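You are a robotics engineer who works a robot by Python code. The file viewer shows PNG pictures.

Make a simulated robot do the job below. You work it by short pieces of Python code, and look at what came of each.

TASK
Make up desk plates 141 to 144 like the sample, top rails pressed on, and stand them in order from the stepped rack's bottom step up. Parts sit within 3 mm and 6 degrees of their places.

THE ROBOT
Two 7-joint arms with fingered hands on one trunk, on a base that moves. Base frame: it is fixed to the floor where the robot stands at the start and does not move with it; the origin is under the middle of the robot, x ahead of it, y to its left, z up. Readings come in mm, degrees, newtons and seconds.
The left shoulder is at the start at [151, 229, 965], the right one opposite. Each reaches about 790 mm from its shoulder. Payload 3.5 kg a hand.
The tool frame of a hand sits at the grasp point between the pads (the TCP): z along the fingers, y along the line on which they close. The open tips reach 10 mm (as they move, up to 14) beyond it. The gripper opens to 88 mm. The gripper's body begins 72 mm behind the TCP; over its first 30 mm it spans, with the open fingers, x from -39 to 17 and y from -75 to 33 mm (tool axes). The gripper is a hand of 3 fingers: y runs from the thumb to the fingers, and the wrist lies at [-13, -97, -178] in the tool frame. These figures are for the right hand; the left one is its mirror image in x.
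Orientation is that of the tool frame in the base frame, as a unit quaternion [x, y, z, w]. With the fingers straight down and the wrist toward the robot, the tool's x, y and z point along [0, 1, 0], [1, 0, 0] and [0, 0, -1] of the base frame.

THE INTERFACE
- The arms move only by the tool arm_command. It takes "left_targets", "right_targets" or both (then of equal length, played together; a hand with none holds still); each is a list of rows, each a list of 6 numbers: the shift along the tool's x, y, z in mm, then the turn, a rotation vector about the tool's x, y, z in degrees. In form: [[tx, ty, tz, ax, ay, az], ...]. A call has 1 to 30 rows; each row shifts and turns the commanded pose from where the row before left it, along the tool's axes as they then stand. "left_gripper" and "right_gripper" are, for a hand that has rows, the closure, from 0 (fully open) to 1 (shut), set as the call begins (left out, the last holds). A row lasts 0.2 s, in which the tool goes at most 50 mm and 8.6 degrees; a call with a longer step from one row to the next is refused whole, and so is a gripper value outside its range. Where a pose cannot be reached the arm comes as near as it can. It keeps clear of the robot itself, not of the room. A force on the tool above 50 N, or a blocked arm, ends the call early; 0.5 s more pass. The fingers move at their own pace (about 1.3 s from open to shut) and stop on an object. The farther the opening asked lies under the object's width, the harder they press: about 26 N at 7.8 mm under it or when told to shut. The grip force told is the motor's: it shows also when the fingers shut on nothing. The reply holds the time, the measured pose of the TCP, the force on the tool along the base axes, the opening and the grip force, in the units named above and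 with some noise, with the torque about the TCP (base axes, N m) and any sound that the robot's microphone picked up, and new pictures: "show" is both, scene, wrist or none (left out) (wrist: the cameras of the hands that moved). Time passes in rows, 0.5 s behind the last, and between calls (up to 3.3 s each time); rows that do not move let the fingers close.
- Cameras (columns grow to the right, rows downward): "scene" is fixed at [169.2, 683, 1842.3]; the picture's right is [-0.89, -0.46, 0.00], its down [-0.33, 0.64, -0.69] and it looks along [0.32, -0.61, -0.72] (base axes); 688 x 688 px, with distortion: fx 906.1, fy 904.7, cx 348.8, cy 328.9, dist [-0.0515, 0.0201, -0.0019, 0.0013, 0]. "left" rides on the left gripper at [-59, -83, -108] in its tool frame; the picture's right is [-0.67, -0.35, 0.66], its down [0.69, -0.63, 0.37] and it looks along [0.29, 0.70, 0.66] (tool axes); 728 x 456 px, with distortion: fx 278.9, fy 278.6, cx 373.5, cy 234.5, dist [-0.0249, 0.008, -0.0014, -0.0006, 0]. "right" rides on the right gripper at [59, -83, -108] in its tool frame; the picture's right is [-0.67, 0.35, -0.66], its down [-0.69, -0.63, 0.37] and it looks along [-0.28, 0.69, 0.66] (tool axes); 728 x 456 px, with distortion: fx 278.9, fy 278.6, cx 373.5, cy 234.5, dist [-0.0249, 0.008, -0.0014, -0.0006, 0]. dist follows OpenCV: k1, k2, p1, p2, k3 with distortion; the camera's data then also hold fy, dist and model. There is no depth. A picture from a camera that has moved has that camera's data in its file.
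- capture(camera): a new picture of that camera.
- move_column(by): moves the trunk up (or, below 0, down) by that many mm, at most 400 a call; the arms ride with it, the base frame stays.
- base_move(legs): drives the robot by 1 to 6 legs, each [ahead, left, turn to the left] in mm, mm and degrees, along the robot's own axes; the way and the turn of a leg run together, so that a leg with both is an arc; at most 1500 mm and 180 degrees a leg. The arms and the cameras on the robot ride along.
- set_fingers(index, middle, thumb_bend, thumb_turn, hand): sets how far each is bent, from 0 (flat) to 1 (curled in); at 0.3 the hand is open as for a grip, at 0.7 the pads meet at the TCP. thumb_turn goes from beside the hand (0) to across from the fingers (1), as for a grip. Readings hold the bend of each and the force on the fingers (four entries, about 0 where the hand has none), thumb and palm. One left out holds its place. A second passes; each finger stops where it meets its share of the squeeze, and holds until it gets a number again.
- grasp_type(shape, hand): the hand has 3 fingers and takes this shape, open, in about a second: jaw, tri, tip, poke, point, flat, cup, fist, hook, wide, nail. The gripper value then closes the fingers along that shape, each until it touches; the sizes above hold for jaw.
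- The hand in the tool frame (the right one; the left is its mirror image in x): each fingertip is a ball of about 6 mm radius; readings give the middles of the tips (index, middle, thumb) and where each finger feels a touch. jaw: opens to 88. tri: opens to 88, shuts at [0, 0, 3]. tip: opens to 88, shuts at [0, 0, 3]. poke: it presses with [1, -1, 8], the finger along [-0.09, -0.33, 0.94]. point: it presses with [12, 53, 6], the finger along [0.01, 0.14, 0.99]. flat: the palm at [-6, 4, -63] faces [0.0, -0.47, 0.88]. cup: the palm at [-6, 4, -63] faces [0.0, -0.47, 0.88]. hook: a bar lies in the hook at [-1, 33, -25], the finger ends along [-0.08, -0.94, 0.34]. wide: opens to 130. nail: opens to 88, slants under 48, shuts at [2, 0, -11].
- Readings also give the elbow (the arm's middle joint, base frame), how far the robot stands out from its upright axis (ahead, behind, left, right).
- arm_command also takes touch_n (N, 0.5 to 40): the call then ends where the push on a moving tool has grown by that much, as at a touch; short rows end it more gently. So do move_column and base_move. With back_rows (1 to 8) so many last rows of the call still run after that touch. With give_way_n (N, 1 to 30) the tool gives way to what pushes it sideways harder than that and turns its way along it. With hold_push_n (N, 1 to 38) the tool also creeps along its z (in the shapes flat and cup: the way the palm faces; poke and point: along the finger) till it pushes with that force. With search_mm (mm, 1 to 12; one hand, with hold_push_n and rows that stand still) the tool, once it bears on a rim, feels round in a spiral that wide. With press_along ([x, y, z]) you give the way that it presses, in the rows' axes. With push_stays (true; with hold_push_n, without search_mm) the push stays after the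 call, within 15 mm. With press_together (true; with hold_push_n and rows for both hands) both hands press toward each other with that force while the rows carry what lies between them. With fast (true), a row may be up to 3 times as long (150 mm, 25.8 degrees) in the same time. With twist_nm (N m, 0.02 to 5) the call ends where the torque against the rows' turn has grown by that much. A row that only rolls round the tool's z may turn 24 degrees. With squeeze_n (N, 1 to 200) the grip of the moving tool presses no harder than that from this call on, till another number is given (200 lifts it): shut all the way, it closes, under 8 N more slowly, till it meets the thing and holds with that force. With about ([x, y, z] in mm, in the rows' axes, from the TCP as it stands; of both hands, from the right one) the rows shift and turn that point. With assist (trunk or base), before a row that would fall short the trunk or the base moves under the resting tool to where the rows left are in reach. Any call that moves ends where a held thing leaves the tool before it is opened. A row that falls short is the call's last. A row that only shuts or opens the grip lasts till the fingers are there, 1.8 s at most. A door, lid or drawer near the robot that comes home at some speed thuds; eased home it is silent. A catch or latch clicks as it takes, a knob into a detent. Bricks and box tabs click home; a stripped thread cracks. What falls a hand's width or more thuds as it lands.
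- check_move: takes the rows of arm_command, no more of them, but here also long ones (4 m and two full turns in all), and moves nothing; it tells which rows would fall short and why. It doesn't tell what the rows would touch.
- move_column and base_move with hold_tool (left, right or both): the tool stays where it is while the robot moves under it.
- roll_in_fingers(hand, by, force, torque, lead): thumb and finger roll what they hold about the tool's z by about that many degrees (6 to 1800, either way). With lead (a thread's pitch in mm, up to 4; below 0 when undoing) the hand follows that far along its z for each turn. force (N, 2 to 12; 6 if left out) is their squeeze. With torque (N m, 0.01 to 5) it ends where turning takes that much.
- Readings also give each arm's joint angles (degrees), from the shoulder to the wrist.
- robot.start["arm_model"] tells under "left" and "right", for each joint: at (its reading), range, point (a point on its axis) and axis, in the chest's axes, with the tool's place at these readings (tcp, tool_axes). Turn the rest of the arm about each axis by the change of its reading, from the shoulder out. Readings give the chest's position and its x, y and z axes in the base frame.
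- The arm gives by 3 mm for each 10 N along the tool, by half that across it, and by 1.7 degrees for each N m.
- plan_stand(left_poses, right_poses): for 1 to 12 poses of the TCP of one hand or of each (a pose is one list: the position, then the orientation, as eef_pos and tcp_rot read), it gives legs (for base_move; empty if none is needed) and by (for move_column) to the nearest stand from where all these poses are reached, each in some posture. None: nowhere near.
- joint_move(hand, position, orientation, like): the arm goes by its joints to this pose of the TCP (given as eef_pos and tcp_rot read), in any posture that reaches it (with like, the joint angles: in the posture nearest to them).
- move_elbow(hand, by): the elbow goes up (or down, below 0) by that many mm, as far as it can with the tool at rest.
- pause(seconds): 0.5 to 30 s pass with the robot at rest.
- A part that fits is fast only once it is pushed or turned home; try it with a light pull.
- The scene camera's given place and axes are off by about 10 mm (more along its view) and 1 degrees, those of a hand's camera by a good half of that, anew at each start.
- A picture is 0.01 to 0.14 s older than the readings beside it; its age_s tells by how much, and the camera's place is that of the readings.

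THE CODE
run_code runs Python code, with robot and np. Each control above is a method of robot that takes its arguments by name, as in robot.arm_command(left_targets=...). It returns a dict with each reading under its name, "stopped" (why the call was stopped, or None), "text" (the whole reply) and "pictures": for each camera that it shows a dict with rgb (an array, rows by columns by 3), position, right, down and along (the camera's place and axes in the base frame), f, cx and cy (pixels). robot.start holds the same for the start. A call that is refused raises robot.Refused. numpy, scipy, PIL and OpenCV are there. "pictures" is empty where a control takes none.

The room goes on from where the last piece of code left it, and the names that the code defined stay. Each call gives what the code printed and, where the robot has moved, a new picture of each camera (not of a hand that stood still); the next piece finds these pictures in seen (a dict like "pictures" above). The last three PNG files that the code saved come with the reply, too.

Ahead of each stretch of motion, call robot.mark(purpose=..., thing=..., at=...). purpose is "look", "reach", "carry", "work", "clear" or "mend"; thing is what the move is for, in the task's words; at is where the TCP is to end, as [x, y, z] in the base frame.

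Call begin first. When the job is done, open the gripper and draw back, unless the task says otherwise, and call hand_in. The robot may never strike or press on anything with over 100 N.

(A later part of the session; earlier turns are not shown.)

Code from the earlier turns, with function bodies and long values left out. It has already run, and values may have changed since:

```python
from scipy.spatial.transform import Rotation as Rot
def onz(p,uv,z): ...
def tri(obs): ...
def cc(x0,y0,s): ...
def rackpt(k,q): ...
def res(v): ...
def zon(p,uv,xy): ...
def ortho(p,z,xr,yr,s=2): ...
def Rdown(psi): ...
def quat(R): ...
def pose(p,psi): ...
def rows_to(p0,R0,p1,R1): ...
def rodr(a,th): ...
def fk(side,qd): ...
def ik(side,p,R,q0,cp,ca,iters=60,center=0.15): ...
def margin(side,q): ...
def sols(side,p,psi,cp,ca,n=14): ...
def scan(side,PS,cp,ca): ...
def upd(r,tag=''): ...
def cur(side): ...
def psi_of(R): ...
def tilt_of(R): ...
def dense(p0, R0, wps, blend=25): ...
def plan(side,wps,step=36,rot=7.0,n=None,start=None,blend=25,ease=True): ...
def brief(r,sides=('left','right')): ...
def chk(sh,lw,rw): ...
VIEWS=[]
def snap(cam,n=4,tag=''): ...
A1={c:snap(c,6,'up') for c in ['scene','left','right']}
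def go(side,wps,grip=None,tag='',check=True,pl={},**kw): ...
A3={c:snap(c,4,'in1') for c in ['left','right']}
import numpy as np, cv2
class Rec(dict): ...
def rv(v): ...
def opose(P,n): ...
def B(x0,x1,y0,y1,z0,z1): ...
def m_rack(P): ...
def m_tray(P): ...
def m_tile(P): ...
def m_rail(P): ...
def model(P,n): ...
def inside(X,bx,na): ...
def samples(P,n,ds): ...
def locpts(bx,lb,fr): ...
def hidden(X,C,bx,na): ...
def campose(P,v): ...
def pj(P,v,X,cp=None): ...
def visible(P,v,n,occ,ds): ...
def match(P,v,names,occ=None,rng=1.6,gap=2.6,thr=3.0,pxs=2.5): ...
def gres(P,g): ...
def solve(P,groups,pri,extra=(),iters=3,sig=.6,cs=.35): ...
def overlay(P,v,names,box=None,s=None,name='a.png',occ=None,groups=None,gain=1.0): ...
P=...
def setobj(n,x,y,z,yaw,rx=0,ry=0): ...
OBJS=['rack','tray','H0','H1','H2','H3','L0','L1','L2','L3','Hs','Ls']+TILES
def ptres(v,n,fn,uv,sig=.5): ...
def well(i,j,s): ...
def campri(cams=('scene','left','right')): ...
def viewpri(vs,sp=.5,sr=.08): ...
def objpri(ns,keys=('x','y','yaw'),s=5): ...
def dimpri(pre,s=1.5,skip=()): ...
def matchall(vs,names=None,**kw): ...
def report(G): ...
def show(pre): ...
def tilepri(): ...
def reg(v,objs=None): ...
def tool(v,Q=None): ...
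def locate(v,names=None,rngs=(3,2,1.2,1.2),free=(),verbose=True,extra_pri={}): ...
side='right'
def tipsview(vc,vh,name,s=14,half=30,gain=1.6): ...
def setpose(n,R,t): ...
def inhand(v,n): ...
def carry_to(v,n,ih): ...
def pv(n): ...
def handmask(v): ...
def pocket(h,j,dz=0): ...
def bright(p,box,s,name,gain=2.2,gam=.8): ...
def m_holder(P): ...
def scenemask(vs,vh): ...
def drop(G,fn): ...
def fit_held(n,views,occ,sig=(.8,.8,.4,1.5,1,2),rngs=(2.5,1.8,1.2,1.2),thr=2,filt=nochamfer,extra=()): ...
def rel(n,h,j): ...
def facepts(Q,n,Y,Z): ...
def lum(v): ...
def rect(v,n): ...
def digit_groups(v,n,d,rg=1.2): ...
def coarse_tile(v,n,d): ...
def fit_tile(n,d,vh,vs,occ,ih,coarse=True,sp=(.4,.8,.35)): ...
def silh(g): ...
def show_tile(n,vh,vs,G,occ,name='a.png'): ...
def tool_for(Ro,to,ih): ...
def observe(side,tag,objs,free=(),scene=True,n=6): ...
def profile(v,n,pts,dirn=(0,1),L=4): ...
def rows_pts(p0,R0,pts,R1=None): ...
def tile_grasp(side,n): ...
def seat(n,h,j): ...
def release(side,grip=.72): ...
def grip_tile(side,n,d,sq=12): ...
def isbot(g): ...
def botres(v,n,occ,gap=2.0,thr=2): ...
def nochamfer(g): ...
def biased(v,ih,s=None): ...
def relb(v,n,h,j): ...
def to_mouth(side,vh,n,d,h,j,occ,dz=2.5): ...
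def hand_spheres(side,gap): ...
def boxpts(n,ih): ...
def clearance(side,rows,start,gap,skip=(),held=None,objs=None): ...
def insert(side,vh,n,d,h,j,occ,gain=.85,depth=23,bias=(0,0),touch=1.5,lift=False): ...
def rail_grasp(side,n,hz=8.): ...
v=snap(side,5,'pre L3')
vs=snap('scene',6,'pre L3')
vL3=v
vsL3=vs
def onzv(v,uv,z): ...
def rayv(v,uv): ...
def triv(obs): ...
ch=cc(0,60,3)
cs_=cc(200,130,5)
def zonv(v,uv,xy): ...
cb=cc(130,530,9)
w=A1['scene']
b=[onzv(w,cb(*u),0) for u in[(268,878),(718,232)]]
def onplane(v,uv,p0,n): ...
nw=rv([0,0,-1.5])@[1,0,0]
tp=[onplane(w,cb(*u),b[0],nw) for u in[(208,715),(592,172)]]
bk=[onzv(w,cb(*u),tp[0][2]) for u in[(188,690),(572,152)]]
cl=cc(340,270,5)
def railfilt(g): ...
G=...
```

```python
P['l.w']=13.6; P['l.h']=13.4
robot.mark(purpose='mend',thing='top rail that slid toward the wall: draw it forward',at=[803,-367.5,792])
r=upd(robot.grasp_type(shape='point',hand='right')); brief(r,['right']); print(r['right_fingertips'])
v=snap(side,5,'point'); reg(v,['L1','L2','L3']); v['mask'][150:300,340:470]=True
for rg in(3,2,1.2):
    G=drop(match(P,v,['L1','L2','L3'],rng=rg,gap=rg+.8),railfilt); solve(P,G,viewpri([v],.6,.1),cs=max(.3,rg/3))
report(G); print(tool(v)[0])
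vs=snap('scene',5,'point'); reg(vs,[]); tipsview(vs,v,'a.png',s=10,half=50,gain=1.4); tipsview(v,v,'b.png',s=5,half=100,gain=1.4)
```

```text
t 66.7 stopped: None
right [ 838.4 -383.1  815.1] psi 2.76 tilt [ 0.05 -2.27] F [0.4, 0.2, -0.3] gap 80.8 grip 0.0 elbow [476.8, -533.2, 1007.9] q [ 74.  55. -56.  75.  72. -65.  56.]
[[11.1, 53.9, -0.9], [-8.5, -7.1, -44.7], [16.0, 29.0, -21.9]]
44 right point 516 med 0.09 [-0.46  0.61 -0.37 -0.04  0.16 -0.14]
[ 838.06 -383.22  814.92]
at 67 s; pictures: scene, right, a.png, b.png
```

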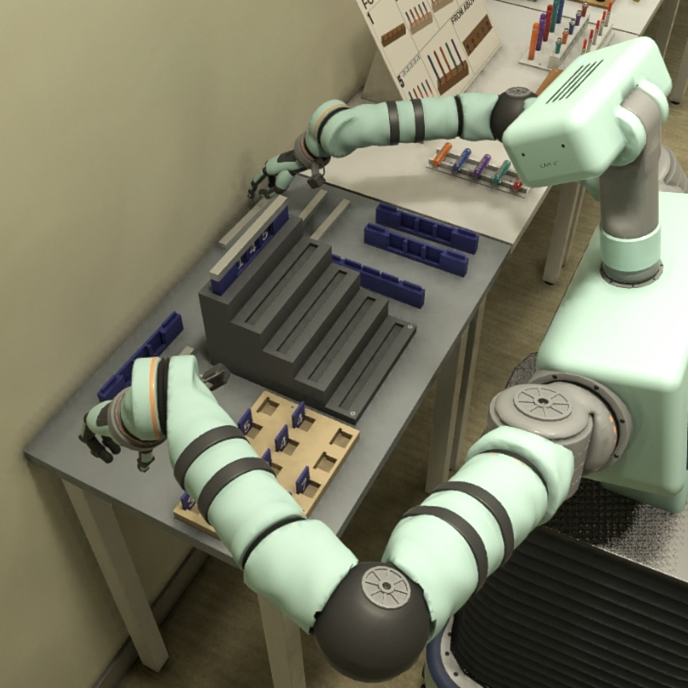

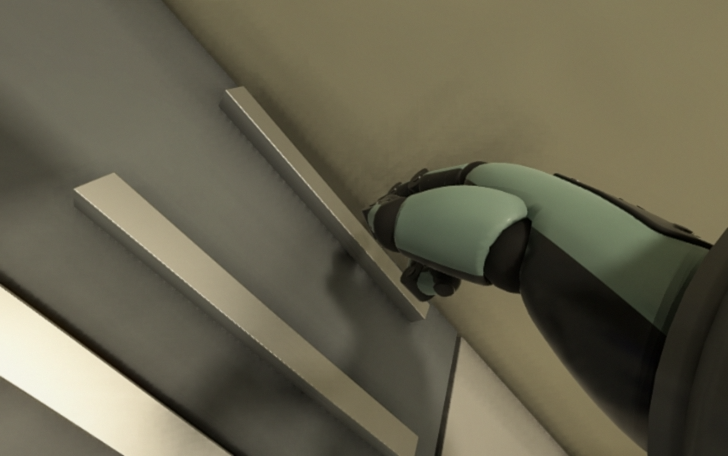

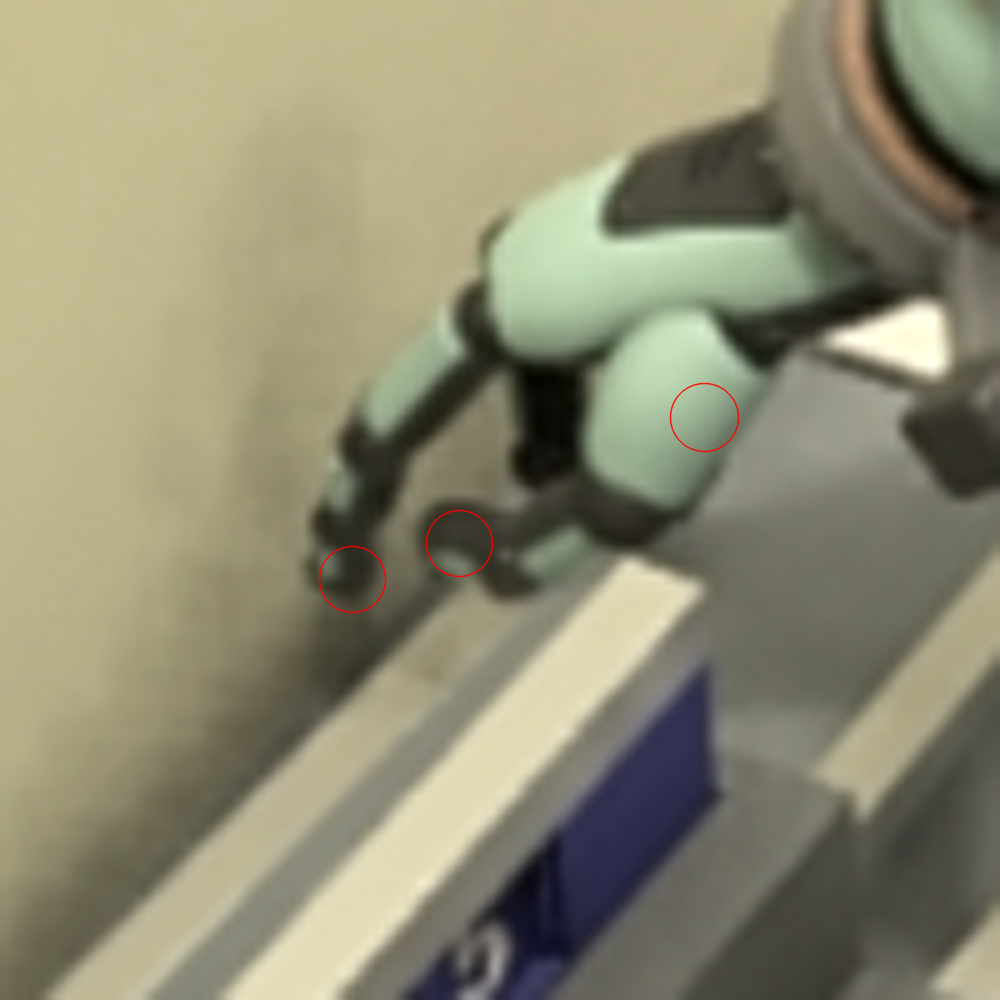

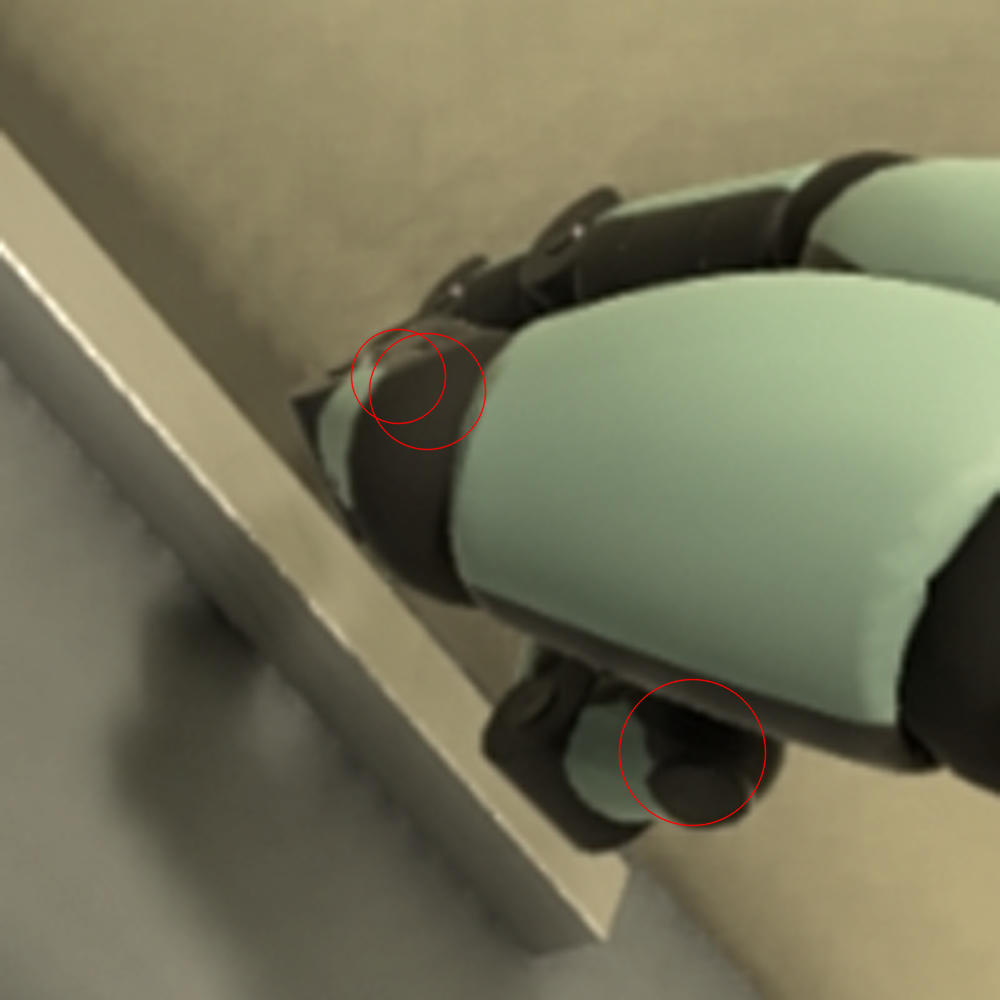

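```python
p0,R0=tool(v); tip=p0+R0@v['tips'][0]; print(tip)
d=np.array([896.0,-355.5,793])-tip
pts=[p0+d*[.6,.6,.15],p0+d*[1,1,.35],p0+d*[1,1,.55],p0+d*[1,1,.7],p0+d*[1,1,.82],p0+d*[1,1,.92],p0+d]
r=upd(robot.arm_command(right_targets=rows_pts(p0,R0,pts),touch_n=2.5)); brief(r,['right']); print(r['right_fingertips'],r['right_finger forces'])
def loc_rails(v,names,free=()):
    for rg in(4,3,2,1.2):
        G=drop(match(P,v,names,rng=rg,gap=rg+.8),railfilt); solve(P,G,{**viewpri([v],.6,.1),**objpri(free,s=4)},cs=max(.3,rg/3))
    report(G); print('tool',tool(v)[0],[pv(n) for n in free]); return G
v=snap(side,4,'behind'); reg(v,['L1','L2','L3']); v['mask'][150:310,340:480]=True; G=loc_rails(v,['L1','L2','L3'],['L3'])
p0,R0=tool(v); print('tip',p0+R0@v['tips'][0])
```

```text
[ 891.33 -369.7   817.8 ]
t 68.8 stopped: None
right [ 843.4 -368.1  789.1] psi 2.60 tilt [-0.03 -2.35] F [0.1, 0.0, 0.4] gap 0.1 grip 0.1 elbow [484.9, -521.5, 996.7] q [ 74.  52. -59.  72.  69. -62.  57.]
  >> right joints allow a turn about the tool's z of [80.0, -60.0]
[[11.9, 52.8, 0.8], [-8.5, -5.6, -47.4], [14.2, 25.6, -23.8]] [0.2, 0.0, 0.0, 0.1, 0.0, 0.1]
46 right behind 434 med 0.11 [-0.32  0.66  0.44  0.04  0.05 -0.01]
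tool [ 842.9  -368.21  789.89] [array([ 880.64, -355.09,    0.  ,   -3.32,    0.  ,    0.  ])]
tip [ 895.1  -353.93  791.16]
at 69 s; pictures: scene, right
```

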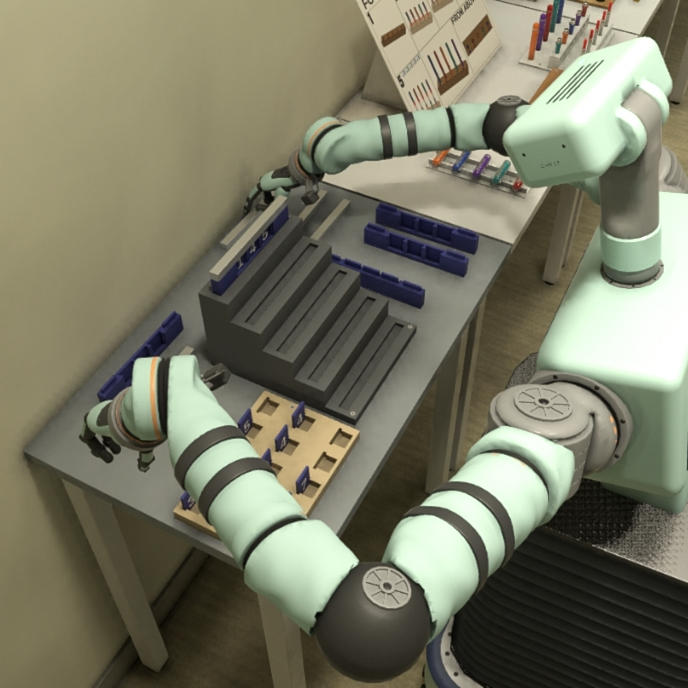

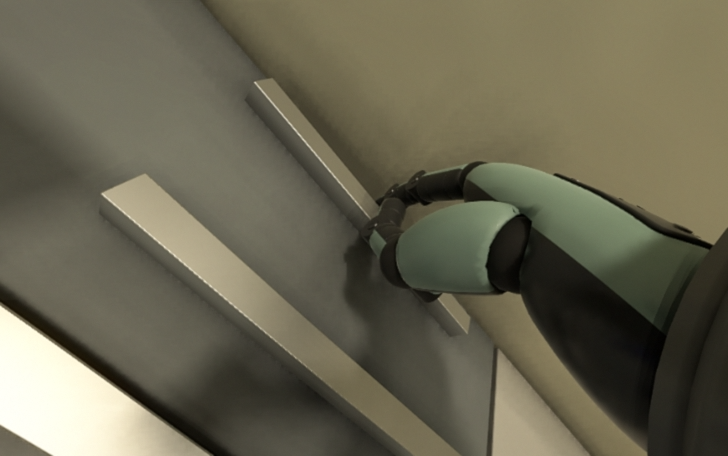

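```python
u=rv([0,0,-3.3])@[-1,0,0]
pts=[p0+u*s+[0,0,.6] for s in(3,8,14,20,26,32,36,38)]+[p0+u*37+[0,0,8],p0+u*34+[0,0,24],p0+u*22+[0,3,36]]
r=upd(robot.arm_command(right_targets=rows_pts(p0,R0,pts),touch_n=5)); brief(r,['right'])
P['L3.x']-=38*.998-1; P['L3.y']+=2.2
v=snap(side,5,'drawn'); reg(v,['L1','L2','L3']); v['mask'][150:310,340:480]=True; G=loc_rails(v,['L1','L2','L3'],['L3'])
overlay(P,v,['L1','L2','L3'],box=(50,60,500,456),s=3,groups=G,gain=1.2);
```

```text
t 72.7 stopped: None
right [ 822.3 -363.1  825.8] psi 2.84 tilt [-0.03 -2.19] F [-0.6, 1.0, 0.4] gap 0.1 grip 0.1 elbow [471.3, -539.0, 1013.5] q [ 75.  57. -57.  82.  72. -68.  63.]
  >> right joints allow a turn about the tool's z of [100.0, -80.0]
47 right drawn 469 med 0.09 [-0.63  0.09  0.36 -0.01  0.05 -0.2 ]
tool [ 820.97 -363.95  826.13] [array([ 842.5 , -352.73,    0.  ,   -4.65,    0.  ,    0.  ])]
at 73 s; pictures: scene, right, a.png
```

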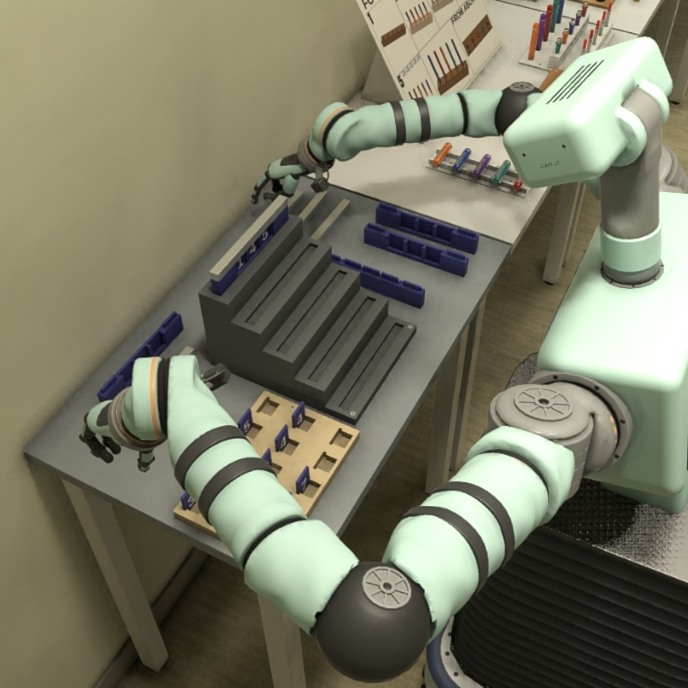

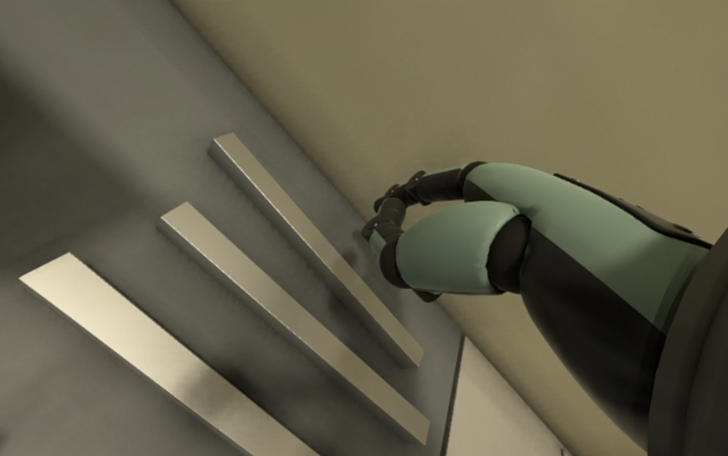

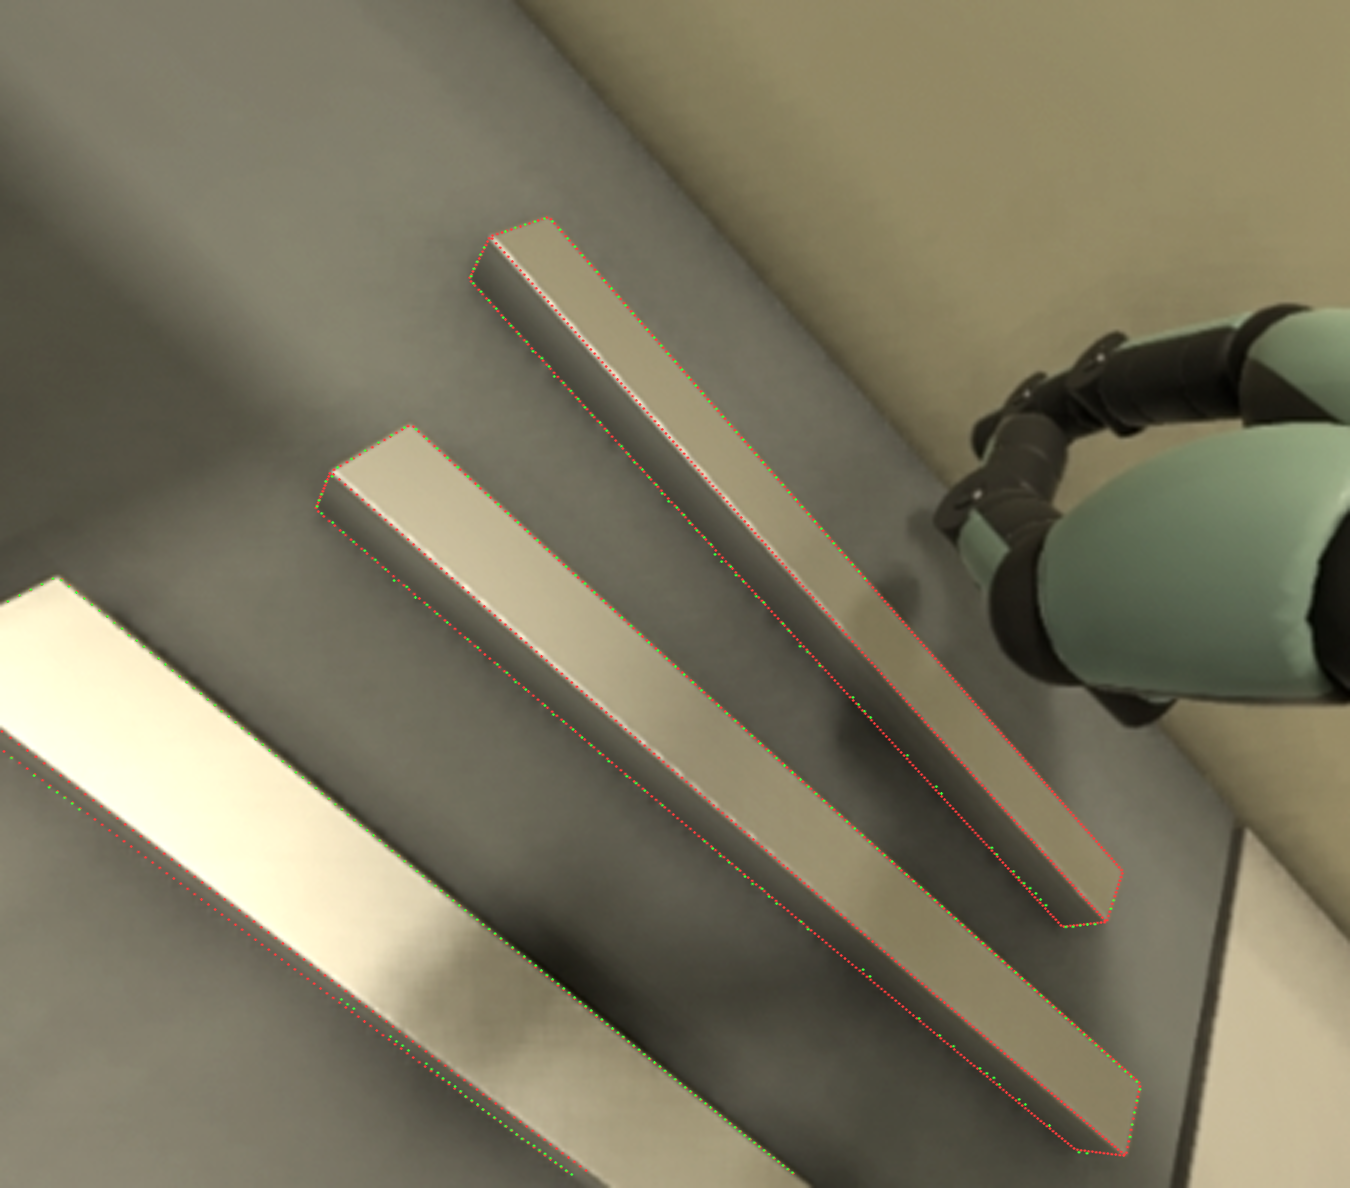

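```python
g,Rg=rail_grasp(side,'L3',8.3); p0,R0=tool(v)
robot.mark(purpose='reach',thing='top rail for desk plate 141',at=[float(a) for a in g])
r=upd(robot.grasp_type(shape='jaw',hand='right'))
r=go(side,[(g+[-4,0,26],Rg,8),(g+[0,0,16],Rg)],grip=.70,pl=dict(start=(p0,R0),n=6))
v=snap(side,5,'pre L3'); reg(v,['L1','L2','L3']); G=loc_rails(v,['L1','L2','L3'],['L3']); print('err',tool(v)[0]-g-[0,0,16])
```

```text
t 75.5 stopped: None
right [ 840.7 -350.8  809.1] psi -1.45 tilt [-0.36 -2.59] F [0.2, -0.1, 0.4] gap 26.4 grip 0.1 elbow [489.0, -512.7, 1006.6] q [ 76.  51. -58.  75.  68. -69.  67.]
  >> right joints allow a turn about the tool's z of [80.0, -70.0]
48 right pre L3 500 med 0.12 [ 0.06  0.75  0.38 -0.05  0.03 -0.13]
tool [ 841.99 -351.04  810.  ] [array([ 842.42, -352.82,    0.  ,   -4.63,    0.  ,    0.  ])]
err [-1.01  0.7  -0.21]
at 76 s; pictures: scene, right
```

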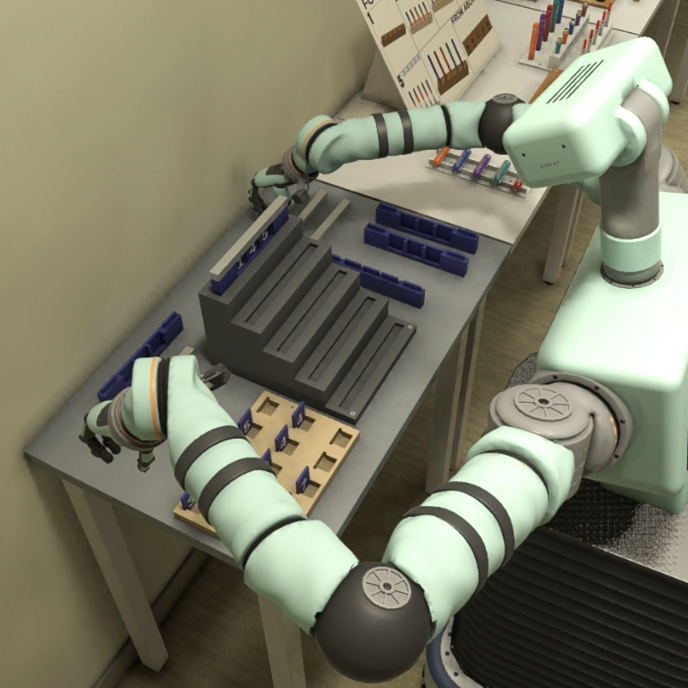

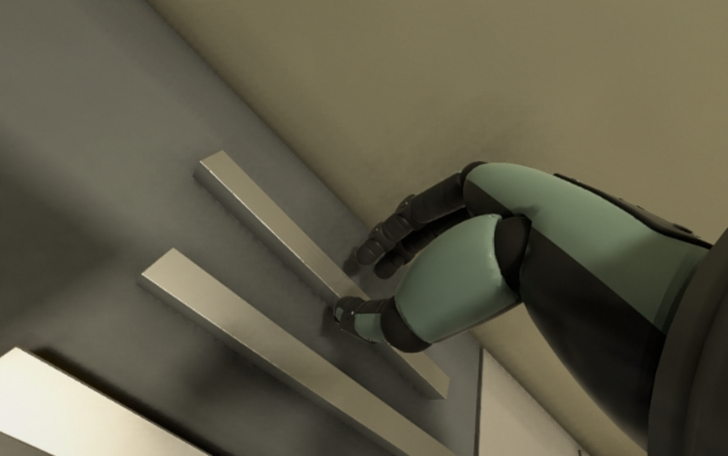

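```python
g,Rg=rail_grasp(side,'L3',8.3)
r=go(side,[(g,Rg)],pl=dict(start=tool(v),n=4),touch_n=4)
r=upd(robot.arm_command(right_targets=[[0]*6],right_gripper=1,squeeze_n=24)); brief(r,['right']); print(r['right_fingertips'],r['right_finger forces'])
v=snap(side,6,'grip L3'); reg(v,['L1','L2','L3']); G=loc_rails(v,['L1','L2','L3'],['L3'])
IH=inhand(v,'L3'); print(IH[1],Rot.from_matrix(Rdown(0)@IH[0]).as_rotvec(degrees=True))
overlay(P,v,['L3'],box=(180,110,480,400),s=4,groups=G,gain=1.4);
```

```text
t 76.7 stopped: None
right [ 843.6 -350.4  793.3] psi -1.46 tilt [-0.03 -2.27] F [0.1, -0.4, 0.4] gap 26.4 grip 0.1 elbow [489.3, -510.2, 997.1] q [ 75.  50. -59.  73.  67. -67.  66.]
  >> right joints allow a turn about the tool's z of [80.0, -70.0]
t 78.0 stopped: None
right [ 843.6 -350.4  793.5] psi -1.46 tilt [-0.03 -2.27] F [0.3, -0.1, 0.7] gap 12.0 grip 23.6 elbow [489.3, -510.2, 997.1] q [ 75.  50. -59.  73.  67. -67.  66.]
  >> left_mean force [-0.1, 0.12, 0.18]
  >> right_mean force [0.13, 0.18, 0.26]
  >> right_touch [[5.2, 5.2, 1.8], [-9.2, 3.9, 2.9], [-0.1, -8.9, 1.8]]
  >> right joints allow a turn about the tool's z of [80.0, -70.0]
[[4.8, 8.8, 3.2], [-9.4, 9.2, 3.3], [1.3, -12.7, 2.6]] [7.2, 3.2, 0.0, 0.1, 10.4, 0.0]
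49 right grip L3 608 med 0.13 [-0.15 -0.24  0.78 -0.09  0.   -0.16]
tool [ 843.81 -352.15  794.47] [array([ 840.74, -352.8 ,    0.  ,   -4.42,    0.  ,    0.  ])]
[-0.73 -3.52 11.46] [-0.    2.31 -2.81]
at 78 s; pictures: scene, right, a.png
```

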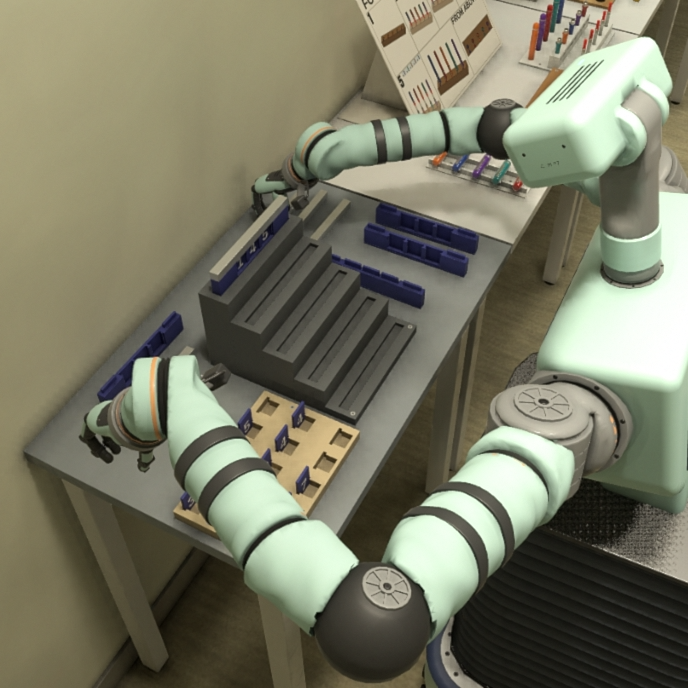

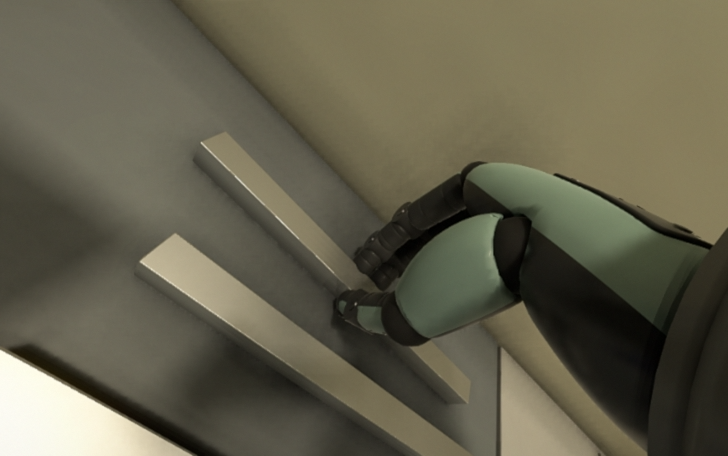

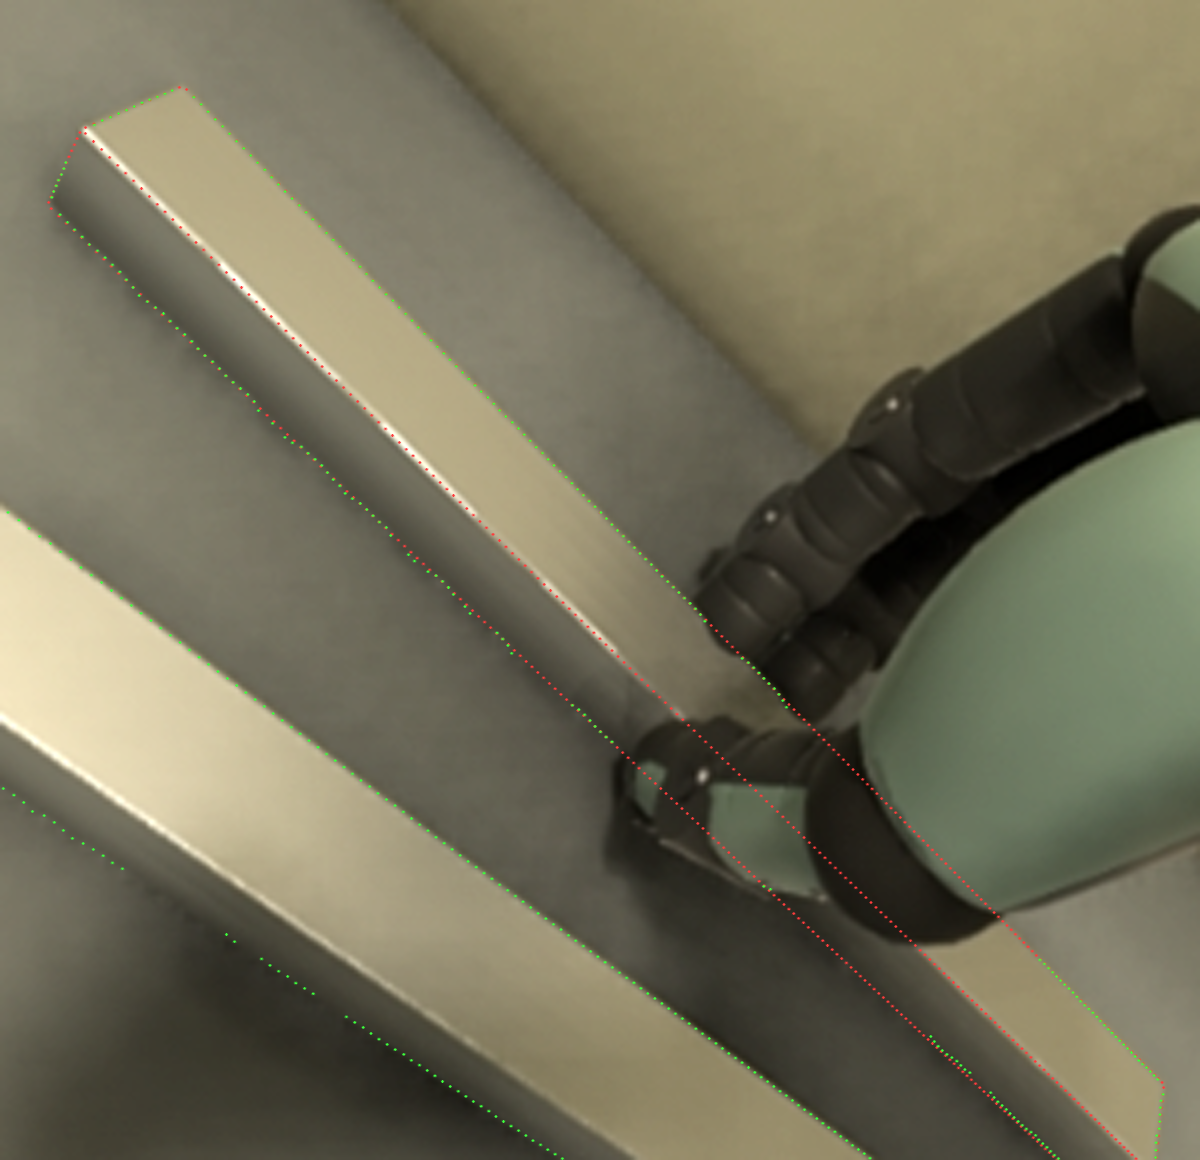

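```python
vgr=v
RV=[w for w in VIEWS[42:] if w['cam']=='right']
k0={n:pv(n) for n in['L1','L2']}
for it in range(3):
    G=drop(matchall(RV,['L1','L2'],rng=1.3,gap=2.2)+matchall([vgr],['L3'],rng=1.3,gap=2.2),railfilt)
    sd=solve(P,G,{**viewpri(RV,.5,.1),**objpri(['L1','L2'],s=.3),**objpri(['L3'],s=1),**dimpri(('l.',),.5)},cs=.3)
show('l.'); print({k:round(float(sd[k]),2) for k in['l.w','l.l','l.h']}); report(G)
IH=inhand(vgr,'L3'); print(IH[1],Rot.from_matrix(Rdown(0)@IH[0]).as_rotvec(degrees=True))
def rail_seat(h,dz=0):
    R,t=opose(P,h); return t+R@[0,0,P['h.h']+dz],R
OBJS.remove('L3')
pk,Rh=rail_seat('H1',21); pt,Rt=tool_for(Rh,pk,IH); p0,R0=tool(vgr); print(pt)
wp=[(p0+[0,0,25],R0,8),(p0+[-25,-5,80],R0,30),((720,-350,885),rv([0,0,42])@R0,60),(pt+[8,-10,32],rv([0,0,-4])@Rt,20),(pt,Rt)]
c=clearance(side,plan(side,wp,start=(p0,R0),step=28,rot=6),(p0,R0),12,held=boxpts('L3',IH))
```

```text
l.w=13.25 l.l=185.58 l.h=13.71
{'l.w': 0.03, 'l.l': 0.27, 'l.h': 0.08}
42 right pre L3 446 med 0.09 [-0.43  0.32  0.41  0.    0.03  0.01]
44 right point 440 med 0.09 [-0.23  0.25 -0.77 -0.01  0.04 -0.02]
46 right behind 356 med 0.08 [-0.01  0.32  0.21  0.04 -0.01  0.1 ]
47 right drawn 374 med 0.12 [-0.2  -0.39 -0.12 -0.01  0.01 -0.07]
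48 right pre L3 375 med 0.10 [ 0.32  0.19  0.09 -0.01 -0.02  0.  ]
49 right grip L3 604 med 0.10 [ 0.08 -0.8   0.54 -0.03 -0.06 -0.02]
[-0.4  -3.84 11.23] [-0.07  2.37 -2.91]
[ 618.66 -285.57  848.29]
clear [(11.7, 'Ka', 'held', 20, 16), (11.7, 'Kb', 'held', 20, 12), (11.9, 'Kc', 'held', 20, 6), (13.2, 'L2', 'hand', 0, 11), (13.4, 'H1', 'held', 20, 46)]
at 78 s; pictures: none, as the robot has not moved
```

```python
P['l.l']=186.7; P['l.w']=13.35; P['l.h']=13.6
G=loc_rails(vgr,['L1','L2','L3'],['L3']); IH=inhand(vgr,'L3'); print(IH[1])
robot.mark(purpose='carry',thing='top rail onto desk plate 141',at=[float(a) for a in pt-[0,0,21]])
r=go(side,wp,pl=dict(start=(p0,R0),step=28,rot=6)); print(r['right_fingertips'],r['right_finger forces'])
vh=snap(side,8,'rail hover'); reg(vh,OBJS); carry_to(vh,'L3',IH); vh['objs'].append('L3')
G=locate(vh,names=OBJS,free=['H1']); print(pv('H1'))
vs=snap('scene',8,'rail hover'); reg(vs,[]); vs['mask']=scenemask(vs,vh); carry_to(vh,'L3',IH)
overlay(P,vh,['L3','H1'],box=(150,110,490,440),s=4,gain=1.4); overlay(P,vs,['L3','H1'],occ=['rack'],box=(310,215,450,320),s=10,gain=1.3,name='b.png');
```

```text
49 right grip L3 608 med 0.13 [ 0.12  0.    0.44 -0.15 -0.07 -0.08]
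tool [ 844.3 -351.9  794.3] [array([ 841.03, -352.76,    0.  ,   -4.26,    0.  ,    0.  ])]
[-0.93 -3.72 11.27]
t 82.7 stopped: None
right [ 617.  -284.5  848.3] psi 90.23 tilt [2.41 0.  ] F [0.5, 0.2, -1.0] gap 6.8 grip 23.6 elbow [424.5, -589.7, 1007.7] q [ 62.  67. -45. 108. 128. -77. -23.]
  >> right_touch [[6.4, 4.1, 3.2], [-8.0, 5.2, 2.4], [0.6, -8.5, 2.3]]
  >> right joints allow a turn about the tool's z of [130.0, -70.0]
[[6.4, 7.5, 3.6], [-8.5, 9.1, 2.9], [0.5, -11.8, 3.0]] [14.1, 7.6, 0.0, 0.1, 21.8, 0.1]
50 right rail hover 1684 med 0.17 [-0.82  0.35  0.83  0.06 -0.14  0.07]
 tool [ 617.47 -284.41  849.14] psi 90.30 [ 2.4  -0.15]
[ 619.24 -289.02    0.     87.95    0.      0.  ]
at 83 s; pictures: scene, right, a.png, b.png
```

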